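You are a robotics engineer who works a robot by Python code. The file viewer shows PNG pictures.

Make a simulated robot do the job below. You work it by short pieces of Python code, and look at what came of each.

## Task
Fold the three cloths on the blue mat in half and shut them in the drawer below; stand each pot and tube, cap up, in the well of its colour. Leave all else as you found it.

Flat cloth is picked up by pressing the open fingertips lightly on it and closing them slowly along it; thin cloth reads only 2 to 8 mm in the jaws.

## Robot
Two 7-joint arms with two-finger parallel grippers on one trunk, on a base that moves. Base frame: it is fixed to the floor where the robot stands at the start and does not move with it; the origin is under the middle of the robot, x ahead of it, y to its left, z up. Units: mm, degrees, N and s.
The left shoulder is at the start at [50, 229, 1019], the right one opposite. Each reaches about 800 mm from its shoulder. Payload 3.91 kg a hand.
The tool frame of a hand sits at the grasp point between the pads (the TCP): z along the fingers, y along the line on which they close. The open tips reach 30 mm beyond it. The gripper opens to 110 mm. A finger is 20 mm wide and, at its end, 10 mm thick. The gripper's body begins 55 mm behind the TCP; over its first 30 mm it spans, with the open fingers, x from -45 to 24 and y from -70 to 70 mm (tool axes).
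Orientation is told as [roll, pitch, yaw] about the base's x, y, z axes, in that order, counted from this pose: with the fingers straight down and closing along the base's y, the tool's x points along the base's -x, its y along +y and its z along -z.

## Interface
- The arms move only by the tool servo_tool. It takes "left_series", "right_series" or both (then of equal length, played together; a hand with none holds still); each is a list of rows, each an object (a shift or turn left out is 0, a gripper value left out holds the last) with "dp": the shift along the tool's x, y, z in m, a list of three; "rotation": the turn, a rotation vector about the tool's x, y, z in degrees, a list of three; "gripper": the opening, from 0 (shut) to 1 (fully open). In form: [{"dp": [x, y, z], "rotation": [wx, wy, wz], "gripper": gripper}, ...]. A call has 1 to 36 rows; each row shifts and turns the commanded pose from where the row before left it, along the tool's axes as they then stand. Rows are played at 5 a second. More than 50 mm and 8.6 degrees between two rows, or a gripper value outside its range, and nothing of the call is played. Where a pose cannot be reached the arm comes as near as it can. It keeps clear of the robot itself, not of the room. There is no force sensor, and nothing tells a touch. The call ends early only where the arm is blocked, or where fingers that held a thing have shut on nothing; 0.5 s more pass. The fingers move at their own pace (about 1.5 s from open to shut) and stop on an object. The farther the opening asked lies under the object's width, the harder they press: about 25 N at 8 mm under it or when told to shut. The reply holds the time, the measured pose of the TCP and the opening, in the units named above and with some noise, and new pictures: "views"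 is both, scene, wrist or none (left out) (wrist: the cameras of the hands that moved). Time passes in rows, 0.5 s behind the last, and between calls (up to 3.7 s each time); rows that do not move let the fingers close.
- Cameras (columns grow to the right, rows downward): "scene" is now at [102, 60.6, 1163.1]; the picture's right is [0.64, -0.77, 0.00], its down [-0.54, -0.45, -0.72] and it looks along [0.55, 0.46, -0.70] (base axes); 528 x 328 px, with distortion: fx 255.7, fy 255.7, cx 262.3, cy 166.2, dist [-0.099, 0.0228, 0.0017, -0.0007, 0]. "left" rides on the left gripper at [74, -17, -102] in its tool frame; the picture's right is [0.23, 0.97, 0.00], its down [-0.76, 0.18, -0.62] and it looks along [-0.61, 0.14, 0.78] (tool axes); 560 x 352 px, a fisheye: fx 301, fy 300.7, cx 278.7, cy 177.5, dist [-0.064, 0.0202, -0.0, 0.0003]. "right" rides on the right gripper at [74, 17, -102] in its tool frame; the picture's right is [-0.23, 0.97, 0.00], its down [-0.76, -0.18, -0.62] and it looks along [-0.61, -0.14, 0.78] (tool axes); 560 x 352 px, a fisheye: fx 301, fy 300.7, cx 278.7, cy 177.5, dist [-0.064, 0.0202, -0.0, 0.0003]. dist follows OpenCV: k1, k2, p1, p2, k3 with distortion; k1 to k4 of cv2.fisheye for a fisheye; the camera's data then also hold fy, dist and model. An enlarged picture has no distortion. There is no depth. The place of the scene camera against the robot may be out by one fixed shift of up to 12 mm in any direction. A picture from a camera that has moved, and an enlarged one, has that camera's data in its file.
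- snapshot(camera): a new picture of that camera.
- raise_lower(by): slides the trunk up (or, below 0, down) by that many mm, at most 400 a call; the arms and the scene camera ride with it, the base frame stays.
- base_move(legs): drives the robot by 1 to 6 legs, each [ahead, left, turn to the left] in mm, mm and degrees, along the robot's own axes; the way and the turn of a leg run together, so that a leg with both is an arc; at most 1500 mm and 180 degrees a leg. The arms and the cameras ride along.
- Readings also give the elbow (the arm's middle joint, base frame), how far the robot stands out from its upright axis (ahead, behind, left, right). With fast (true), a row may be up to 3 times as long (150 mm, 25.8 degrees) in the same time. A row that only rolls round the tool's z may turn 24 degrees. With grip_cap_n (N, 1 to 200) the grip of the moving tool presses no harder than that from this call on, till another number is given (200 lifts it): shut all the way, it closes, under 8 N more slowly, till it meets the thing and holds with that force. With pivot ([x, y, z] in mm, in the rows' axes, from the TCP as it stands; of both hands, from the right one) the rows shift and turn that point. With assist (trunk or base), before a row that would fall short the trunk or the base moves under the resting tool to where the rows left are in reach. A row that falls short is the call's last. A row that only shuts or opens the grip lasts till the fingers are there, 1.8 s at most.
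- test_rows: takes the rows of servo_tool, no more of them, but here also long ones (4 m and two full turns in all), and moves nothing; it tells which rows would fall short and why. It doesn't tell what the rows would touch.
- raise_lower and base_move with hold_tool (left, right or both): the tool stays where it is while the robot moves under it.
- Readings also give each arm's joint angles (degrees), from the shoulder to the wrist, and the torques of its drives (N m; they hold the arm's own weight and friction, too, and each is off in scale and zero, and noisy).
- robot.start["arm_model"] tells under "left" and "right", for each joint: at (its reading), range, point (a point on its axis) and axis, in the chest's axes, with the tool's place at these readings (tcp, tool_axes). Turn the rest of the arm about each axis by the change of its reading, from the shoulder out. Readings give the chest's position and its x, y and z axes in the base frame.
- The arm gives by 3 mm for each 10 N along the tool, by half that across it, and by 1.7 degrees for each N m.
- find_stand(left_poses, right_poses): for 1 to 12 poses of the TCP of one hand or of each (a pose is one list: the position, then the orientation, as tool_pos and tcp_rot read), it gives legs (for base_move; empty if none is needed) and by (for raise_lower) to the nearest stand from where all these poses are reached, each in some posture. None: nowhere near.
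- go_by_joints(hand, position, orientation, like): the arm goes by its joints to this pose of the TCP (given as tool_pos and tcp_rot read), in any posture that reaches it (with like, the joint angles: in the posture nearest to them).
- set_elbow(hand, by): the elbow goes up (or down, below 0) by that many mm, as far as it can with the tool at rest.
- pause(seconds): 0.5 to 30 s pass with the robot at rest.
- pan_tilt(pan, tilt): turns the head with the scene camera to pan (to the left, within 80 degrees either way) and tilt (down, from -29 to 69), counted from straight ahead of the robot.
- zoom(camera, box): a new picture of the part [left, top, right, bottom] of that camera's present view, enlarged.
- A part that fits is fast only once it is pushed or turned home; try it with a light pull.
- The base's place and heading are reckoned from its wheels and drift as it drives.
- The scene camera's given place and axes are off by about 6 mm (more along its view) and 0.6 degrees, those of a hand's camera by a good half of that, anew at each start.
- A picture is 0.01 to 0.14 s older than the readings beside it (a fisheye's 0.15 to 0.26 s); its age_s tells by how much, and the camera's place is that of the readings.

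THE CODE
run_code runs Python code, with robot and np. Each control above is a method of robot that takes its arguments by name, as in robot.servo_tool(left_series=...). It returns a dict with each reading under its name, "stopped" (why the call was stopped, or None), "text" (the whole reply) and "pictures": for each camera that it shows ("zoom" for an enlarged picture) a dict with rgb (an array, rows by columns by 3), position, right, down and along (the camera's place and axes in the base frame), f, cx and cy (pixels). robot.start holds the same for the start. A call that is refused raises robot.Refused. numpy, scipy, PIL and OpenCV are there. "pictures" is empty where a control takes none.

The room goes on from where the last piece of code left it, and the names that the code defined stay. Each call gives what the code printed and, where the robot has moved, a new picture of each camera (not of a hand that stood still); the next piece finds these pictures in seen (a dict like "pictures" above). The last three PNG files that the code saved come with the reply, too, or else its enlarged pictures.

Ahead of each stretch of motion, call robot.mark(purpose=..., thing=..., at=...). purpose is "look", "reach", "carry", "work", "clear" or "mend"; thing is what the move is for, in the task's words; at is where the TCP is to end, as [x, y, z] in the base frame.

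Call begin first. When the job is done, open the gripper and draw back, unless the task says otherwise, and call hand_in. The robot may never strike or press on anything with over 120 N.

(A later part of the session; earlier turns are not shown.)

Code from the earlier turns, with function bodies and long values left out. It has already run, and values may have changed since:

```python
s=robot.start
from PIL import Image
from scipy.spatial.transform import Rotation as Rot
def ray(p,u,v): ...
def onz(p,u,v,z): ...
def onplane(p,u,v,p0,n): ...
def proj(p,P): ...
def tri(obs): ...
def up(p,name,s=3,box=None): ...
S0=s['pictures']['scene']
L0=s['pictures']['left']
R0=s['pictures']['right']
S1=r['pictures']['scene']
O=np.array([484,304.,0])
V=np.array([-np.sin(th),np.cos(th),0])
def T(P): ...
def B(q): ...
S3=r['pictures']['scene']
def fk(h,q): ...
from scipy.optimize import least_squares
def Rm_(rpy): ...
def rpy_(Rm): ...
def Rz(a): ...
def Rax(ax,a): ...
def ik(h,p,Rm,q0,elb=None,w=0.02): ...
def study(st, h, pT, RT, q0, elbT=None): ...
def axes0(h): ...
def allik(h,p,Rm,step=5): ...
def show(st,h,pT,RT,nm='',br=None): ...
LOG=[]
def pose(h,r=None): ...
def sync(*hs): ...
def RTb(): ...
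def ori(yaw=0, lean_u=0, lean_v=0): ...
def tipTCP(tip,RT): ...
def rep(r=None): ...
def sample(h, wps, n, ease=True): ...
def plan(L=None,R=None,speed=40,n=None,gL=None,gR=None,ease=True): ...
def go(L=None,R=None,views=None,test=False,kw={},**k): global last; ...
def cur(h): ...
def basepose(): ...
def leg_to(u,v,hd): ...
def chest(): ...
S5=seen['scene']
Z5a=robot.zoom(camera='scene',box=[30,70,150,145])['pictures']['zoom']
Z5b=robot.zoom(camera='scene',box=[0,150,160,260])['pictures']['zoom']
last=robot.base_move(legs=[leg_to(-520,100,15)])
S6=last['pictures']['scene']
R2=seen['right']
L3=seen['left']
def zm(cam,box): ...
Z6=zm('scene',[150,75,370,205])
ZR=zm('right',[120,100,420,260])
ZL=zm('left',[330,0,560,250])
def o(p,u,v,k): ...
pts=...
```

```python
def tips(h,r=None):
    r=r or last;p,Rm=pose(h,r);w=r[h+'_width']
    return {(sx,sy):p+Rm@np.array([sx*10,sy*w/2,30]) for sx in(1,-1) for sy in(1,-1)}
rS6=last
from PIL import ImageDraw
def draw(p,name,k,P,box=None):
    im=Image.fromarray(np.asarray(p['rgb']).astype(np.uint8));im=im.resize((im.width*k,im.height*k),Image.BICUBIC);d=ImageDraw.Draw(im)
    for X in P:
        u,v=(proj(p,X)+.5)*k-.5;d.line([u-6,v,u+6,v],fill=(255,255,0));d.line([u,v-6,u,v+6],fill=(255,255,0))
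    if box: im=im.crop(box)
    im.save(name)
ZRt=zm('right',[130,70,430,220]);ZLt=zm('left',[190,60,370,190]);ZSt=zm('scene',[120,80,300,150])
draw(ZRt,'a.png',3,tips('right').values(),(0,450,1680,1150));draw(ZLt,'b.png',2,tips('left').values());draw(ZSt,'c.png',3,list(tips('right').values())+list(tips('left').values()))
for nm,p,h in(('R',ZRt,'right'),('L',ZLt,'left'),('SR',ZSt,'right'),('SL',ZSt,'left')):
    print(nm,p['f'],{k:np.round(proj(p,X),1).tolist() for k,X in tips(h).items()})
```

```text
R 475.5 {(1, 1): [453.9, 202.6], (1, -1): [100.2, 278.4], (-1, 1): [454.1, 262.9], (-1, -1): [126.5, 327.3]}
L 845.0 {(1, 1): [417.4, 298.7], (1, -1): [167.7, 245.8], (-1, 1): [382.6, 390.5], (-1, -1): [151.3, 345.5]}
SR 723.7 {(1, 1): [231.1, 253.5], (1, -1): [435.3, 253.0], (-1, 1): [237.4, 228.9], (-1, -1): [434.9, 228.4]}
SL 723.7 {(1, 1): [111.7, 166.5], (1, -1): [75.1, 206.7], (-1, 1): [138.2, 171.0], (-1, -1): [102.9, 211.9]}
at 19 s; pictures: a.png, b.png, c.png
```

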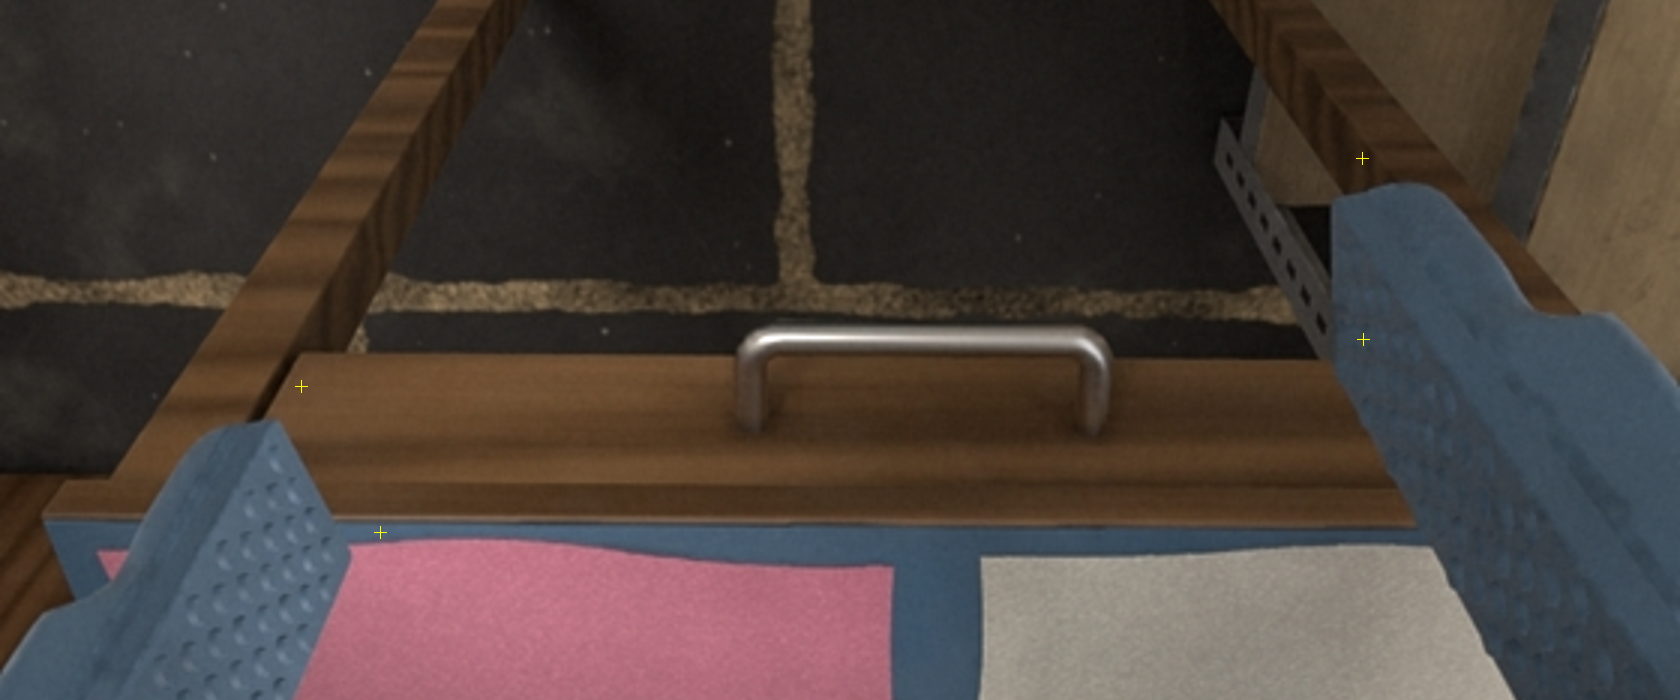

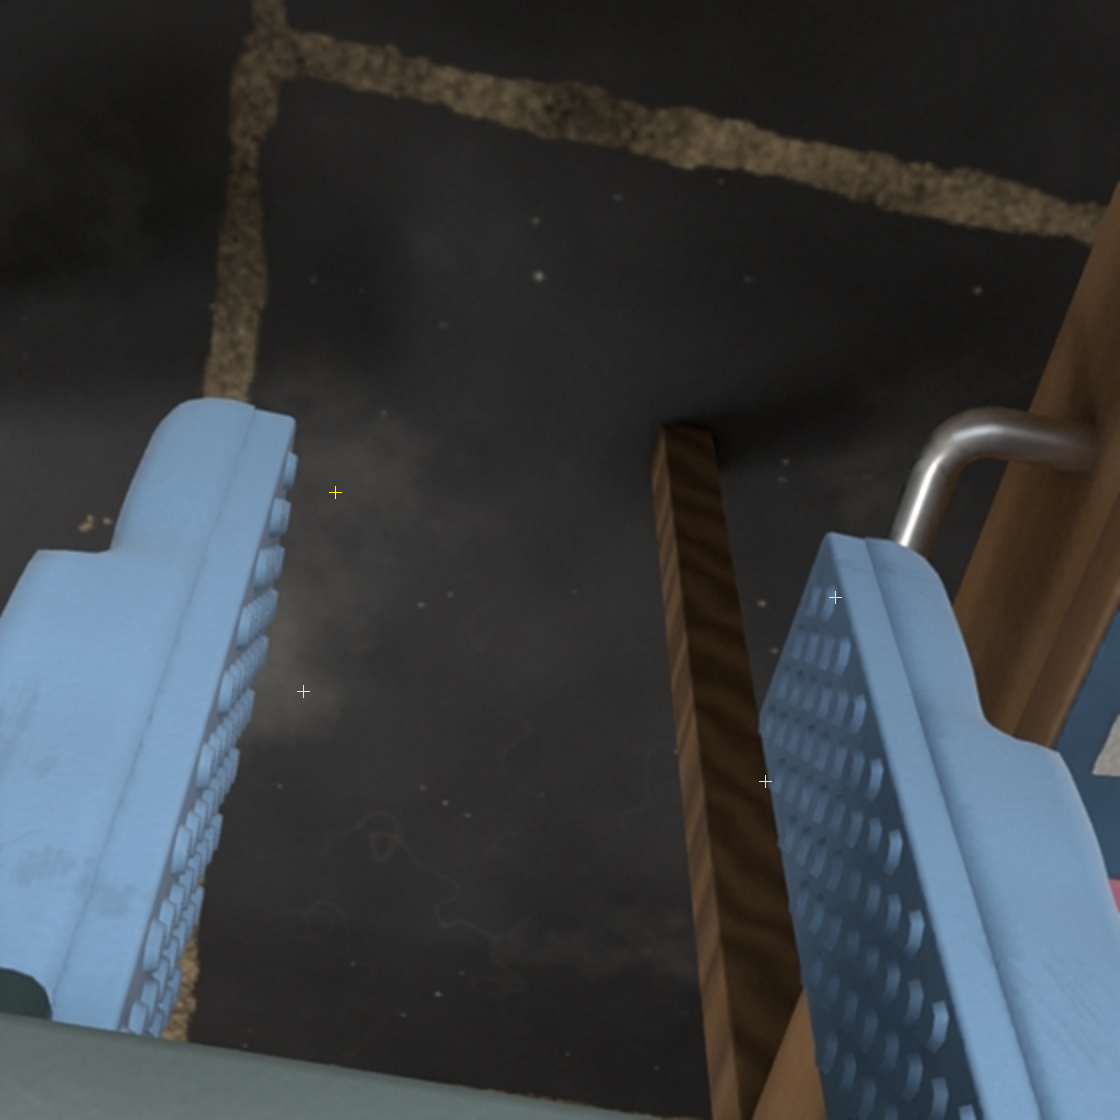

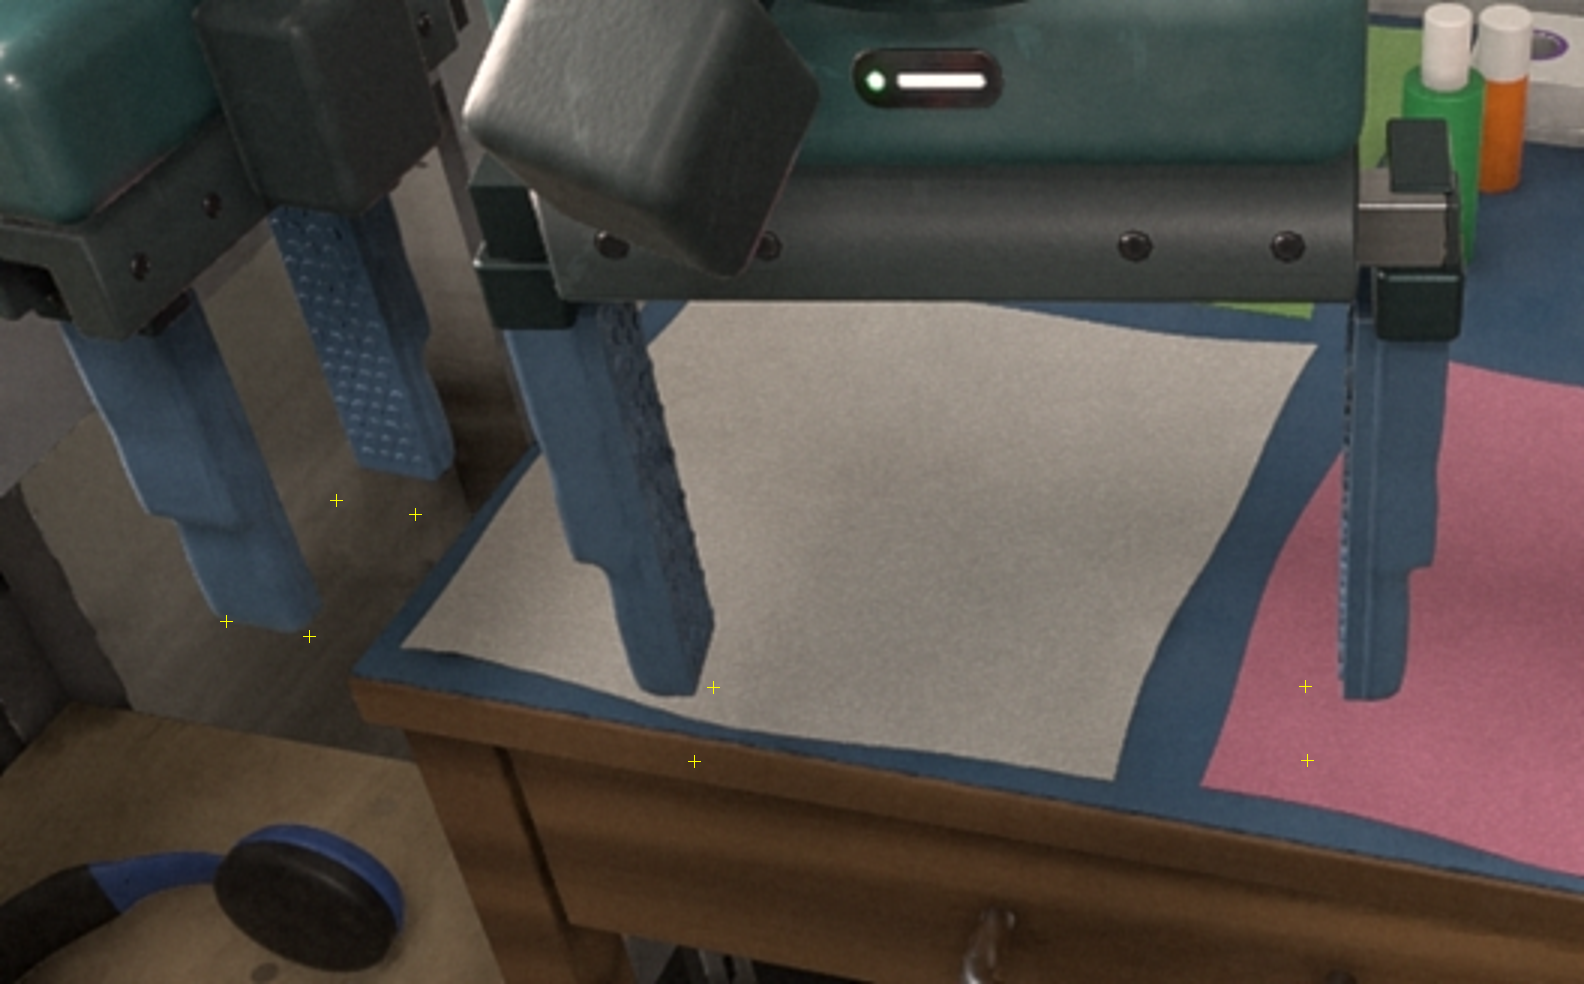

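```python
def tag(p,cam,st,Rm=None,pid=None,hd=0):
    p['cam']=cam;p['st']=st;p['pid']=pid;p['hd']=hd
    p['Rm']=np.c_[p['right'],p['down'],p['along']] if cam=='scene' else Rm
    return p
for p in(S0,S1,S3,S5,Z5a,Z5b): tag(p,'scene',0)
for p in(S6,Z6,ZSt): tag(p,'scene',1,hd=29.2)
tag(R0,'right',0,pose('right',s)[1],'R0');tag(L0,'left',0,pose('left',s)[1],'L0')
for p in(R2,ZR,ZRt): tag(p,'right',1,pose('right',rS6)[1],'R2')
for p in(L3,ZL,ZLt): tag(p,'left',1,pose('left',rS6)[1],'L3')
OBS={k:list(v) for k,v in pts.items() if k!='legFR'}
def add(n,*ob): OBS.setdefault(n,[]).extend(ob)
add('greenFR',o(Z5a,168,560,2));add('greyBR',o(Z5a,172,588,2));add('pinkBL',o(Z5a,259,567,2),o(ZL,547,986,2),o(S0,728,232,3))
add('pinkBR',o(Z5a,967,463,2),o(Z6,1459,273,3),o(R0,1528,686,3),o(S0,948,280,3))
add('rackTLB',o(Z5a,368,176,2),o(ZL,777,1037,2))
add('tabFR',o(Z5b,891,227,2),o(R0,1535,290,3));add('pinkFR',o(Z5b,857,211,2),o(R0,1565,302,3),o(S0,853,423,3));add('pinkFL',o(Z5b,198,331,2));add('greyFR',o(Z5b,116,355,2))
add('hRroot',o(Z5b,443,414,2));add('hLroot',o(Z5b,135,478,2));add('hRbend',o(Z5b,418,478,2));add('hLbend',o(Z5b,108,541,2));add('panelBR',o(Z5b,897,376,2))
add('greyBL',o(ZL,879,657,2));add('greenFL',o(ZL,917,651,2));add('greenBR',o(ZL,800,1004,2))
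add('J1',o(ZR,865,535,3),o(S6,558,421,2),o(S0,783,632,3),o(S3,290,456,2),o(L0,958,392,3))
add('J2',o(ZL,103,727,2),o(ZLt,265,48,2),o(S0,603,950,3))
TIPO=[('right',rS6,'R2',(1,-1),o(ZRt,274,871,3)),('right',rS6,'R2',(-1,-1),o(ZRt,352,997,3)),('right',rS6,'R2',(1,1),o(ZRt,1333,652,3)),('right',rS6,'R2',(-1,1),o(ZRt,1335,818,3)),
 ('left',rS6,'L3',(1,-1),o(ZLt,295,418,2)),('left',rS6,'L3',(1,1),o(ZLt,829,533,2)),('left',rS6,'L3',(-1,1),o(ZLt,759,725,2)),
 ('right',rS6,'R2',(1,1),o(ZSt,696,695,3)),('right',rS6,'R2',(-1,1),o(ZSt,714,622,3)),('right',rS6,'R2',(1,-1),o(ZSt,1344,698,3)),('left',rS6,'L3',(1,1),o(ZSt,358,467,3)),('left',rS6,'L3',(-1,1),o(ZSt,435,480,3))]
CAL={};STREF=1
def corr(p,C=None):
    C=CAL if C is None else C;q=dict(p);cam=p['cam'];M=p['Rm']
    Rr=Rot.from_rotvec(M@np.radians(C['r'+cam])).as_matrix();t=np.array(p['position'],float)+M@C['t'+cam]
    if cam=='scene': t=t+Rz(p['hd'])@C['shift']
    elif 'a'+str(p['pid']) in C: t=t+C['a'+p['pid']]
    if p['st']!=STREF and 's%d'%p['st'] in C:
        d=C['s%d'%p['st']];Rs=Rz(d[2]);t=Rs@(t-O)+O+[d[0],d[1],0];Rr=Rs@Rr
    q['position']=t
    for k in('right','down','along'): q[k]=Rr@np.array(p[k])
    return q
ONTAB=lambda n:n[:4] in('pink','grey','gree','tabF','tabB') and len(n)<=7
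def bundle(verbose=True,extra=None):
    global CAL,PTS
    pri={'rscene':[.6]*3,'tscene':[5,5,8],'shift':[6]*3,'rleft':[.4]*3,'tleft':[3.5]*3,'rright':[.4]*3,'tright':[3.5]*3,'fing':[.5,.7,.7]}
    al=[ob for v in OBS.values() for ob in v]+[t[4] for t in TIPO]
    for p,_,_ in al:
        if p['pid']: pri['a'+p['pid']]=[2.]*3
        if p['st']!=STREF: pri['s%d'%p['st']]=[10,10,1.]
    for t in TIPO: pri['a'+t[2]]=[2.]*3
    names=list(OBS);X0=[]
    for n in names:
        X0.append(onz(*OBS[n][0],780) if ONTAB(n) else tri(OBS[n])[0])
    keys=list(pri);sig=np.concatenate([pri[k] for k in keys])
    def un(x):
        C={k:x[3*i:3*i+3] for i,k in enumerate(keys)};m=3*len(keys);return C,x[m],x[m+1:].reshape(-1,3)
    def f(x):
        C,zt,X=un(x);e=[x[:len(sig)]/sig];cc={}
        def cp(p):
            if id(p) not in cc: cc[id(p)]=corr(p,C)
            return cc[id(p)]
        for n,P in zip(names,X):
            for p,u,v in OBS[n]: e.append((proj(cp(p),P)-[u,v])/(0.8 if n[0] not in'hJ' else 1.5))
            if ONTAB(n): e.append([(P[2]-zt-(0 if n[:3]=='tab' else 1))/.7])
            if n[0]=='J': e.append([P[2]/.5])
        for h,r,pid,(sx,sy),(p,u,v) in TIPO:
            pp,Rm=pose(h,r);g=C['fing'];P=pp+C['a'+pid]+Rm@np.array([sx*(10+g[0]),sy*(r[h+'_width']/2+.7+g[1]),30+g[2]])
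            q=cp(p)
            if p['st']!=STREF: q=corr(dict(p,st=STREF),C)
            e.append((proj(q,P)-[u,v])/1.2)
        if extra: e.append(extra(C,zt,dict(zip(names,X))))
        return np.concatenate(e)
    r=least_squares(f,np.r_[np.zeros(len(sig)),780,np.ravel(X0)],loss='soft_l1',x_scale='jac')
    CAL,zt,X=un(r.x);PTS=dict(zip(names,X));cov=np.linalg.inv(r.jac.T@r.jac)
    print('rms',np.sqrt(np.mean(r.fun**2)).round(2),'max',abs(r.fun).max().round(1),'zt',round(zt,1),'+-',np.sqrt(cov[len(sig),len(sig)]).round(1))
    if verbose:
        print({k:np.round(v,2).tolist() for k,v in CAL.items()})
        for n in names: print(n,T(PTS[n]),[round(float(np.linalg.norm(proj(corr(p),PTS[n])-[u,v])),1) for p,u,v in OBS[n]])
    return zt
zt=bundle()
```

```text
rms 0.57 max 3.3 zt 777.7 +- 2.8
{'rscene': [-0.31, -0.5, -0.33], 'tscene': [-4.57, 2.59, 5.55], 'shift': [2.11, -2.7, -8.25], 'rleft': [0.3, 0.31, 0.16], 'tleft': [-6.45, 4.23, -0.62], 'rright': [-0.61, -0.07, -0.48], 'tright': [3.45, 1.57, -0.35], 'fing': [-0.22, 0.17, -0.01], 'aR2': [-0.67, 0.34, 1.87], 's0': [0.07, 2.68, 0.08], 'aR0': [0.33, 0.17, 1.12], 'aL3': [-0.07, -0.42, -6.69], 'aL0': [0.05, -0.17, -0.02]}
tabFR [ -7.9   7.2 777.1] [0.1, 0.4, 0.3, 0.9]
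tabFL [-18.8 557.8 777.6] [0.4, 0.3]
pinkFR [  2.7  21.2 778.8] [0.1, 0.0, 0.0, 0.5, 1.0]
pinkFL [  2.9 270.8 778.9] [0.3, 0.4, 0.3]
greyFR [ -1.7 298.2 778.6] [0.2, 0.6, 0.4, 0.4]
greyFL [ -3.1 547.  778.8] [0.5, 0.2]
greyBR [251.  296.2 778.6] [0.4, 0.3, 0.0]
greenFR [269.5 303.5 778.4] [0.2, 0.5, 0.4]
hRbend [-33.7 225.2 702.5] [0.5, 0.6, 0.7]
hLbend [-37.6 337.5 706.2] [0.9, 1.5, 1.9, 0.5]
hRroot [ -2.1 223.8 702.7] [0.5, 1.4, 1.1]
hLroot [ -4.6 343.8 702. ] [2.2, 1.0, 1.7, 0.5]
panelBR [  2.4  49.4 654.9] [0.3, 0.0, 0.3]
panelBL [ -6.  515.5 653.4] [0.2, 0.2]
pinkBL [255.1 268.3 778.9] [0.4, 0.5, 0.3]
pinkBR [256.2  19.3 778.8] [0.2, 0.4, 0.5, 0.7]
rackTLB [490.9 276.5 806.5] [0.1, 0.1]
greyBL [250.9 546.1 778.7] [0.0]
greenFL [269.4 553.3 778.7] [0.0]
greenBR [524.  302.2 778.7] [0.0]
J1 [311.2 234.2  -0. ] [0.8, 1.2, 0.7, 0.5, 0.4]
J2 [-285.7  219.3    0. ] [1.3, 0.7, 1.4]
at 19 s; pictures: none, as the robot has not moved
```

```python
O=PTS['tabFR'].copy();O[2]=0;th=np.radians(15.6)
U=np.array([np.cos(th),np.sin(th),0]);V=np.array([-np.sin(th),np.cos(th),0])
for n in PTS: print(n,T(PTS[n]),end='; ')
print()
bar=(T(PTS['hRbend'])+T(PTS['hLbend']))/2+[-2.5,0,0];print('bar',bar,'robot',T(basepose()[0]))
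RH=ori(-90,-30);zH=RH[:,2]
pre=bar-70*zH
mid=(np.array([-150,255,900.]),ori(-55,-15))
t=go(R=[mid,(pre,RH)],gR=34,test=True)
if t.get('every row is in reach') is not None or 'every row' in t['text']:
    robot.mark(purpose='reach',thing='drawer handle',at=B(bar-15*zH).tolist())
    go(R=[mid,(pre,RH)],gR=34)
```

```text
tabFR [  0.    0.  777.1]; tabFL [ -1.3 550.7 777.6]; pinkFR [ 10.9  13.9 778.8]; pinkFL [ 15.4 263.5 778.9]; greyFR [ 11.3 290.9 778.6]; greyFL [ 14.2 539.7 778.8]; greyBR [263.9 284.5 778.6]; greenFR [282.5 291.4 778.4]; hRbend [-22.  218.4 702.5]; hLbend [-23.9 330.8 706.2]; hRroot [  9.6 216.5 702.7]; hLroot [  9.2 336.5 702. ]; panelBR [ 11.1  42.1 654.9]; panelBL [ 10.8 508.2 653.4]; pinkBL [267.6 256.6 778.9]; pinkBR [264.3   7.5 778.8]; rackTLB [503.5 260.6 806.5]; greyBL [268.2 534.4 778.7]; greenFL [286.8 541.2 778.7]; greenBR [537.  285.7 778.7]; J1 [323.1 221.5  -0. ]; J2 [-274.   216.9    0. ]; 
bar [-25.4 274.6 704.4] robot [-576.1   90.     0. ]
every row is in reach
t 22.5 stopped None | base [-104.7, 240.9, 29.3] chest z 1128.6 out [580.0, 300.0, 480.0, 300.0]
  left T [-138.8  410.9 1000.2] tip [-138.8  410.8  970.2] rpyT [  0.1  -0.2 -91.4] w 43.9 err [-0.3  0.8 -0.2] elbowT [-397.2  564.7 1212. ] q [ 111.   40. -109.   92.  106.  -85.  -57.]
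  right T [-60.8 274.8 764.7] tip [-45.8 274.7 738.7] rpyT [ 29.8  -0.3 -89.8] w 33.6 err [-0.3  0.2 -0.3] elbowT [-202.1   -4.7 1028. ] q [  72.   -5. -103.   62. -133.   72.    4.]
at 23 s; pictures: scene, right
```

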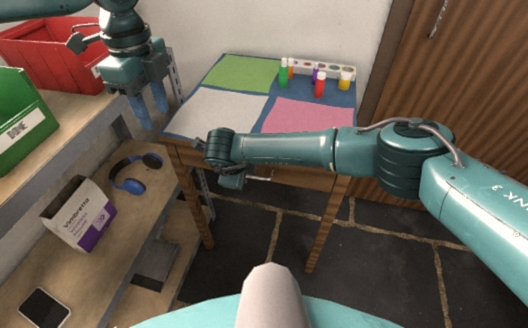

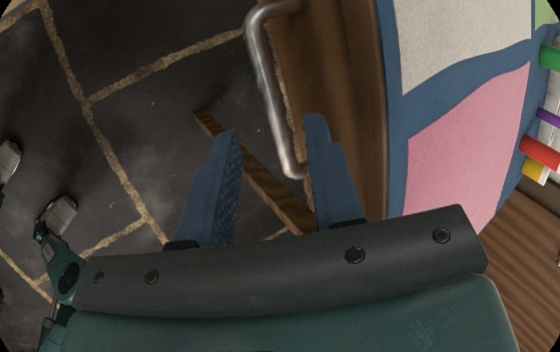

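```python
rR3=last;R3=tag(seen['right'],'right',1,pose('right')[1],'R3');S7=tag(seen['scene'],'scene',1,hd=29.2)
Z7=tag(zm('scene',[155,40,365,170]),'scene',1,hd=29.2)
up(R3,'a.png',4,(170,0,560,260));up(Z7,'b.png',3)
for n in('hRbend','hLbend','greyFR','pinkFL','pinkBL','greyBR'): print(n,(proj(corr(R3),PTS[n])+.5-[170,0])*4-.5)
```

```text
hRbend [500.3 690.6]
hLbend [349.3  89.6]
greyFR [950.5 382.7]
pinkFL [968.7 558.5]
pinkBL [1436.4  249.2]
greyBR [1440.4  160.1]
at 23 s; pictures: a.png, b.png
```

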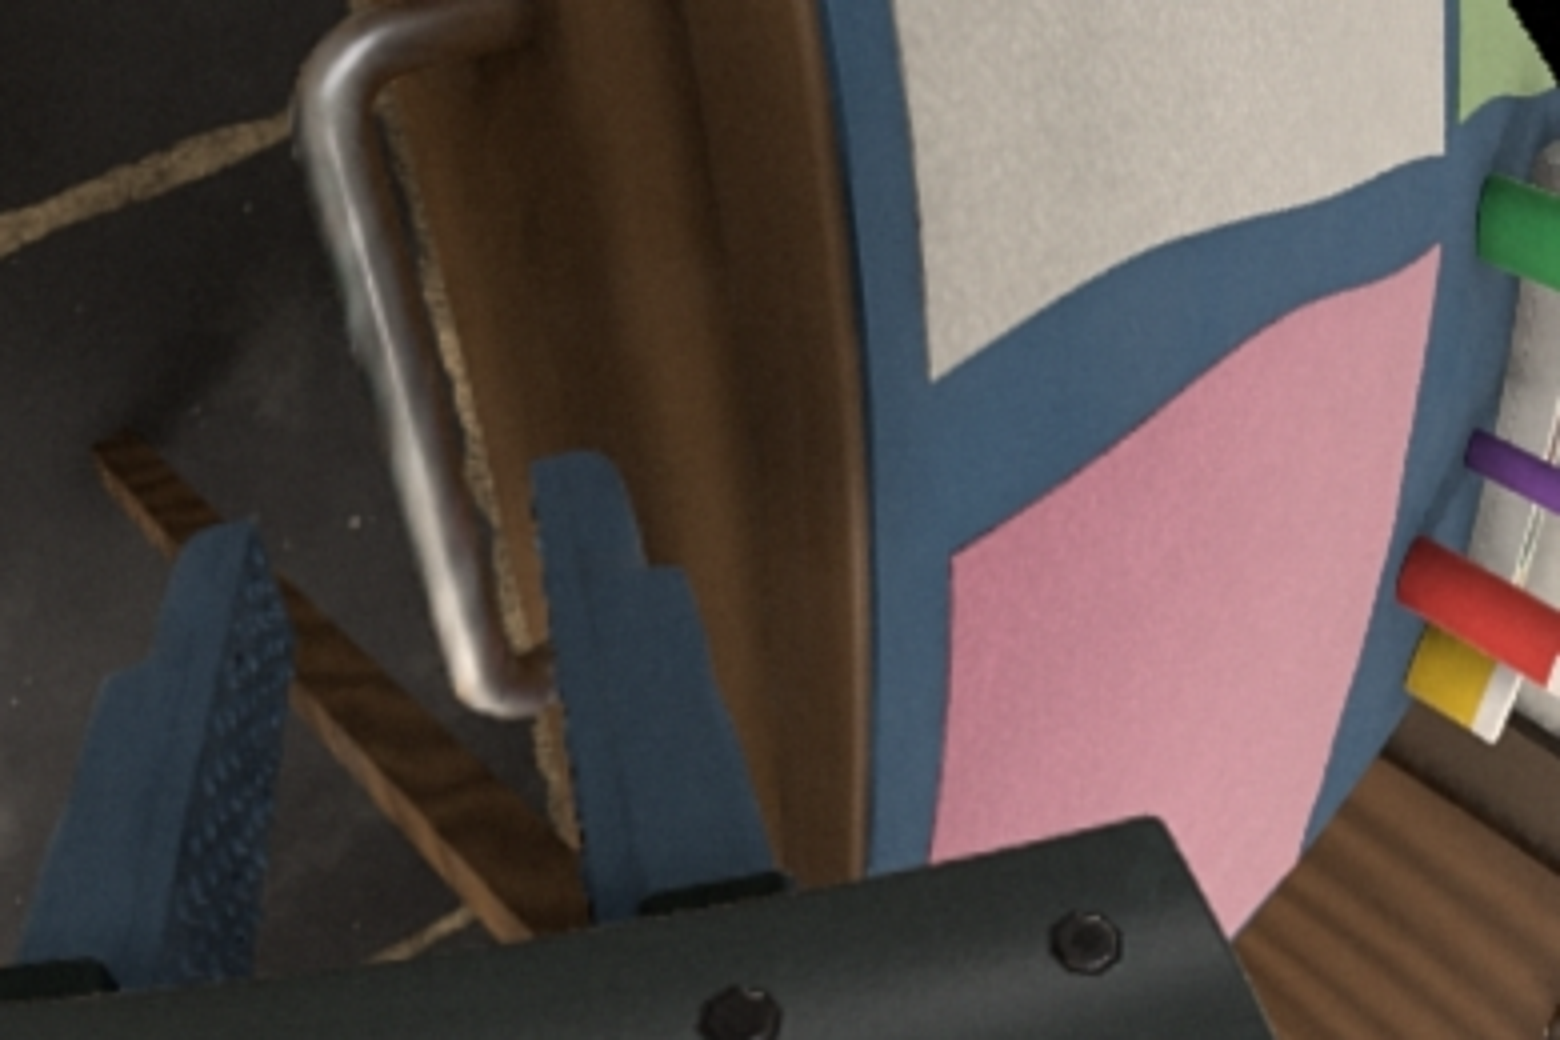

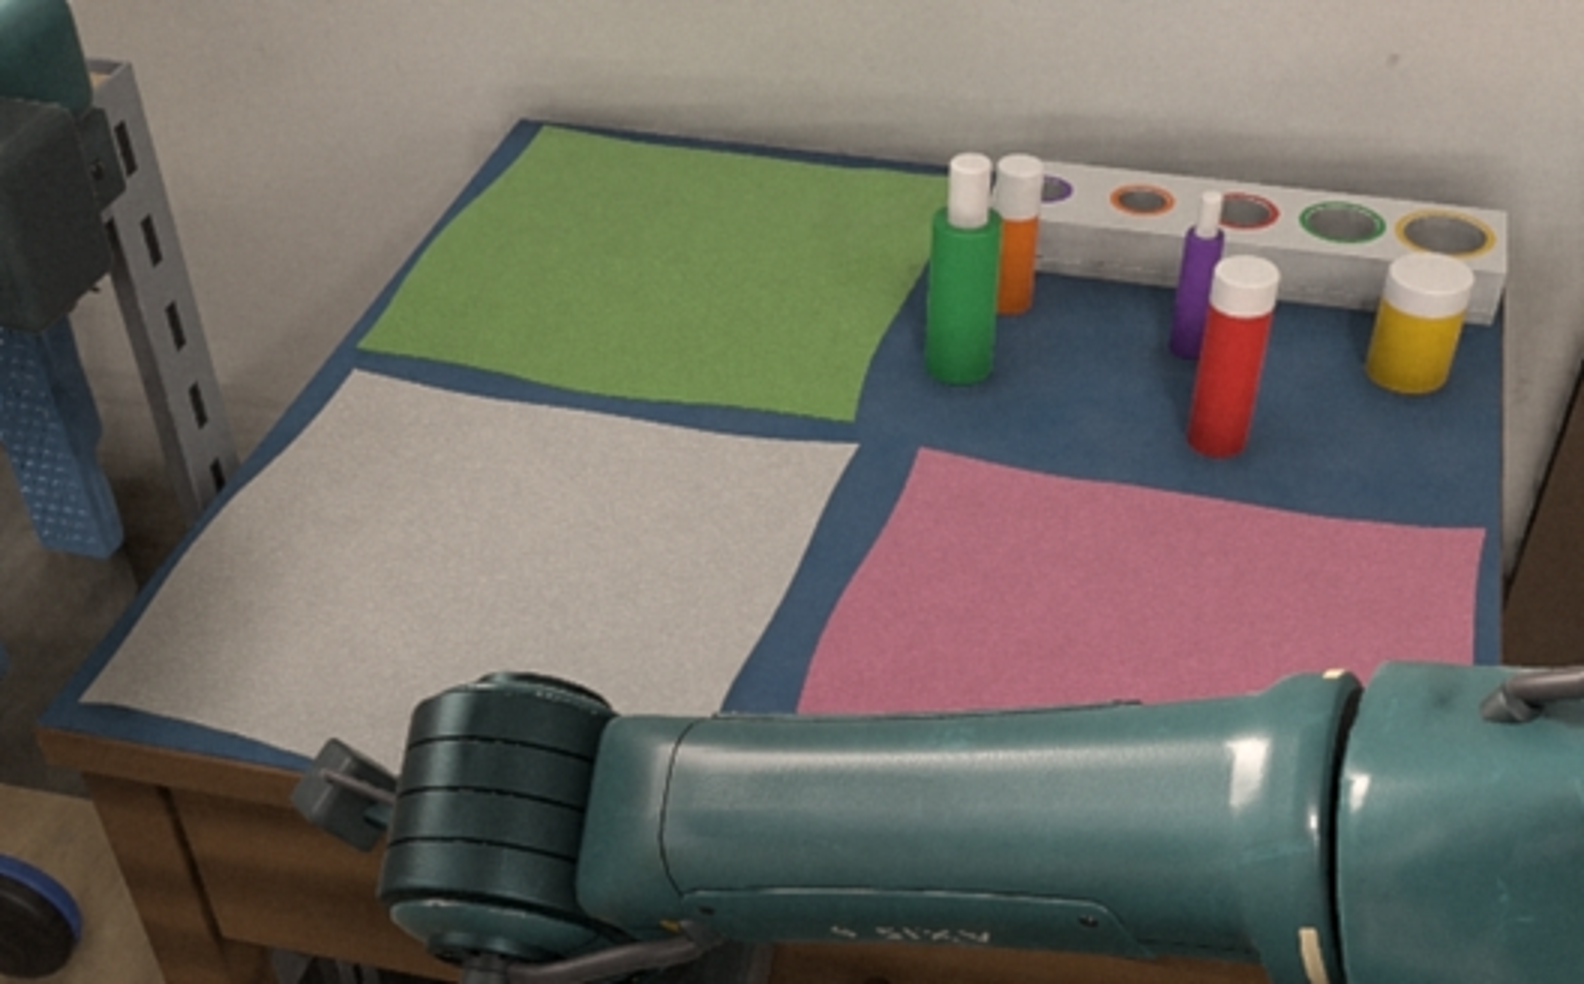

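```python
def oc(p,u,v,k,x0=0,y0=0): return (p,(u+.5)/k-.5+x0,(v+.5)/k-.5+y0)
for n,uv in dict(hRbend=(490,690),hLbend=(350,62),greyFR=(932,382),pinkFL=(952,556),pinkBL=(1439,243),greyBR=(1444,154),greenFR=(1461,123)).items(): add(n,oc(R3,*uv,4,170))
add('J2',(R3,86,100))
for n,uv in dict(greyBL=(356,369),greenFL=(359,347),greenBL=(543,127),tabBL=(520,120),pinkBL=(920,448),greenFR=(854,421),greyBR=(859,444),pinkBR=(1484,529)).items(): add(n,o(Z7,*uv,3))
TIPO+=[('right',rR3,'R3',(1,-1),oc(R3,251,520,4,170)),('right',rR3,'R3',(1,1),oc(R3,532,463,4,170))]
zt=bundle()
bar=(T(PTS['hRbend'])+T(PTS['hLbend']))/2+[-2.5,0,0];print(bar)
q=corr(R3)
for uv in[(340,170),(400,380),(455,600)]: print(T(onz(*oc(q,*uv,4,170),bar[2])))
```

```text
rms 0.64 max 3.6 zt 777.7 +- 2.0
{'rscene': [-0.03, -0.53, -0.35], 'tscene': [-4.59, 4.01, 3.68], 'shift': [1.48, -3.06, -10.36], 'rleft': [0.03, 0.38, 0.12], 'tleft': [-6.49, 3.54, -0.75], 'rright': [-0.37, -0.2, -0.47], 'tright': [3.6, 2.35, -0.25], 'fing': [-0.15, 0.22, 0.06], 'aR2': [-1.15, 0.64, 0.4], 's0': [0.84, 2.55, -0.03], 'aR0': [-0.38, 0.61, 1.83], 'aL3': [-0.63, -0.07, -7.24], 'aR3': [2.05, -0.49, 0.69], 'aL0': [0.28, -0.41, 0.03]}
tabFR [  0.2  -0.1 777.1] [0.3, 0.3, 0.5, 1.0]
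tabFL [ -0.9 551.7 777.6] [0.5, 0.3]
pinkFR [ 11.1  13.7 778.9] [0.1, 0.2, 0.2, 0.3, 1.0]
pinkFL [ 15.3 263.3 778.7] [0.4, 0.5, 0.7, 0.6]
greyFR [ 11.1 290.5 778.5] [0.7, 0.5, 1.2, 0.9, 0.6]
greyFL [ 14.7 540.7 778.9] [0.5, 0.2]
greyBR [265.7 285.1 778.8] [0.2, 0.3, 0.2, 0.4, 0.1]
greenFR [284.6 292.2 778.6] [0.2, 0.4, 0.7, 1.1, 0.2]
hRbend [-21.9 218.  702.8] [0.9, 0.5, 0.6, 0.1]
hLbend [-20.7 332.7 703.8] [1.7, 2.5, 2.3, 0.8, 2.3]
hRroot [ 10.  216.3 702.6] [0.8, 1.3, 0.9]
hLroot [  9.9 336.4 701.6] [2.6, 0.4, 1.2, 0.5]
panelBR [ 11.6  41.8 655.1] [0.3, 0.2, 0.3]
panelBL [ 12.  509.4 652.9] [0.2, 0.2]
pinkBL [269.4 257.2 779. ] [0.3, 0.6, 0.2, 0.2, 0.3]
pinkBR [265.8   7.4 779. ] [0.2, 0.5, 0.6, 0.7, 0.3]
rackTLB [506.2 261.1 807.6] [0.1, 0.2]
greyBL [270.5 535.7 778.7] [0.0, 0.1]
greenFL [289.6 542.6 778.7] [0.1, 0.2]
greenBR [542.9 285.5 778.7] [0.0]
J1 [326.2 221.3   0. ] [1.8, 1.5, 0.6, 0.4, 1.4]
J2 [-268.8  219.     0. ] [1.1, 1.5, 0.8, 2.9]
greenBL [542.7 537.8 778.7] [0.0]
tabBL [550.3 554.8 777.7] [0.0]
[-23.8 275.3 703.3]
[-25.  317.5 703.3]
[-24.3 282.  703.3]
[-24.5 239.9 703.3]
at 23 s; pictures: none, as the robot has not moved
```

```python
barc=np.array([-26.3,275.5,702.5]);g0=barc-15*zH
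go(R=[(g0,RH)],n=5)
def grip(L=None,R=None,n=1,views=None,**kw):
    global last
    a={}
    for h,g in(('left',L),('right',R)):
        if g is not None: a[h+'_series']=[{'gripper':float(x/110)} for x in (g if np.ndim(g) else [g]*n)]
    last=robot.servo_tool(**a,**({'views':views} if views else {}),**kw);LOG.append(last);rep();return last
grip(R=0)
print(last['right_joint torques'])
if 4<last['right_width']<14:
    robot.mark(purpose='work',thing='drawer',at=B(g0+[-225,0,0]).tolist())
    r=go(R=[(g0+[-20,0,0],RH)],n=4);print(last['right_joint torques'])
```

```text
t 23.9 stopped None | base [-104.7, 240.9, 29.3] chest z 1128.8 out [610.0, 300.0, 480.0, 300.0]
  left T [-138.9  411.1 1000.2] tip [-138.9  411.   970.2] rpyT [  0.1  -0.2 -91.4] w 43.9 err [-0.4  0.9 -0.2] elbowT [-397.2  564.7 1212. ] q [ 111.   40. -109.   92.  106.  -85.  -57.]
  right T [-34.3 275.8 714.9] tip [-19.4 275.7 688.9] rpyT [ 29.8  -0.4 -89.7] w 33.6 err [-0.5  0.3 -0.6] elbowT [-225.5   19.4 1001.9] q [  66.  -10. -104.   45. -133.   62.   -2.]
t 24.7 stopped None | base [-104.7, 240.9, 29.2] chest z 1128.9 out [600.0, 300.0, 480.0, 300.0]
  left T [-138.8  411.  1000.1] tip [-138.8  410.9  970.1] rpyT [  0.1  -0.2 -91.4] w 43.9 err [-0.3  0.9 -0.3] elbowT [-397.2  564.7 1212. ] q [ 111.   40. -109.   92.  106.  -85.  -57.]
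  right T [-32.8 275.  715.8] tip [-17.8 274.8 689.8] rpyT [ 30.   -0.4 -90.2] w 11.8 err [ 1.  -0.5  0.3] elbowT [-225.5   19.4 1001.9] q [  66.  -10. -104.   44. -133.   62.   -2.]
[12.75, -3.68, 3.66, 2.37, 0.13, 0.0, -0.01]
t 25.8 stopped None | base [-104.7, 240.9, 29.3] chest z 1128.7 out [590.0, 300.0, 480.0, 300.0]
  left T [-138.2  411.3  999.7] tip [-138.2  411.2  969.7] rpyT [  0.   -0.2 -91.4] w 43.9 err [ 0.3  1.2 -0.7] elbowT [-397.2  564.7 1212. ] q [ 111.   40. -109.   92.  106.  -85.  -57.]
  right T [-47.1 274.7 715.8] tip [-31.9 274.5 690. ] rpyT [ 30.5  -0.3 -90.2] w 11.8 err [ 6.7 -0.8  0.3] elbowT [-221.3   11.9 1001.9] q [  66.   -9. -105.   50. -135.   64.    2.]
[9.11, -5.59, 3.72, 4.47, 1.56, 0.66, -0.02]
at 26 s; pictures: scene, right
```

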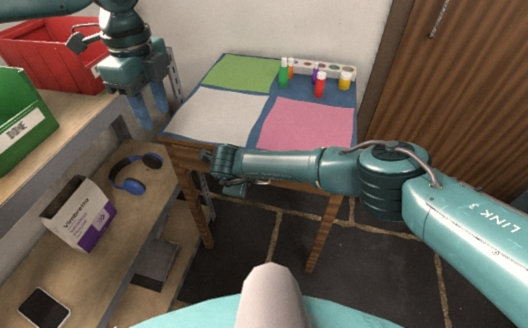

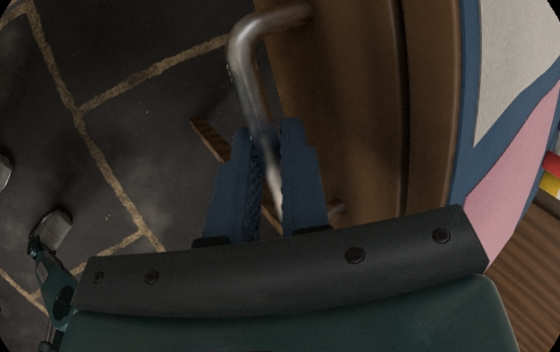

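```python
t=go(R=[(g0+[-232,0,0],RH)],test=True,speed=20)
r=go(R=[(g0+[-232,0,0],RH)],speed=20);print(last['right_joint torques'])
S8=tag(seen['scene'] if 0 else r['pictures']['scene'],'scene',1,hd=29.2) if r['pictures'] else None
```

```text
every row is in reach
t 28.8 stopped None | base [-104.7, 240.9, 29.2] chest z 1128.9 out [560.0, 300.0, 480.0, 300.0]
  left T [-138.4  411.  1000. ] tip [-138.3  410.9  970. ] rpyT [  0.1  -0.2 -91.4] w 43.9 err [ 0.1  0.9 -0.4] elbowT [-397.2  564.7 1212. ] q [ 111.   40. -109.   92.  106.  -85.  -57.]
  right T [-258.9  275.1  716. ] tip [-243.5  275.   690.2] rpyT [ 30.8  -0.1 -90.3] w 11.8 err [ 6.9 -0.4  0.5] elbowT [-240.2   15.3  973.1] q [  60.  -10. -111.   84. -146.   89.   32.]
[3.62, -8.12, 4.52, 6.71, 1.87, -0.94, 0.02]
at 29 s; pictures: scene, right
```

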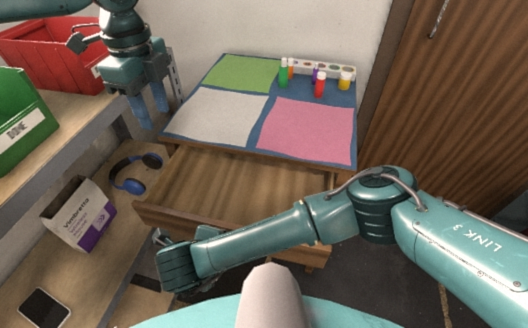

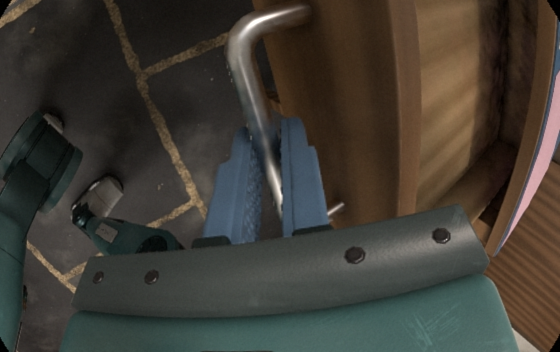

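```python
rD=last
S8=tag(seen['scene'],'scene',1,hd=29.2);R4=tag(seen['right'],'right',1,pose('right')[1],'R4')
L4=tag(robot.snapshot(camera='left')['pictures']['left'],'left',1,pose('left')[1],'L3')
Z8=tag(zm('scene',[120,125,360,275]),'scene',1,hd=29.2)
up(Z8,'a.png',3);up(L4,'b.png',3);up(R4,'c.png',3)
```

```text
at 29 s; pictures: a.png, b.png, c.png
```

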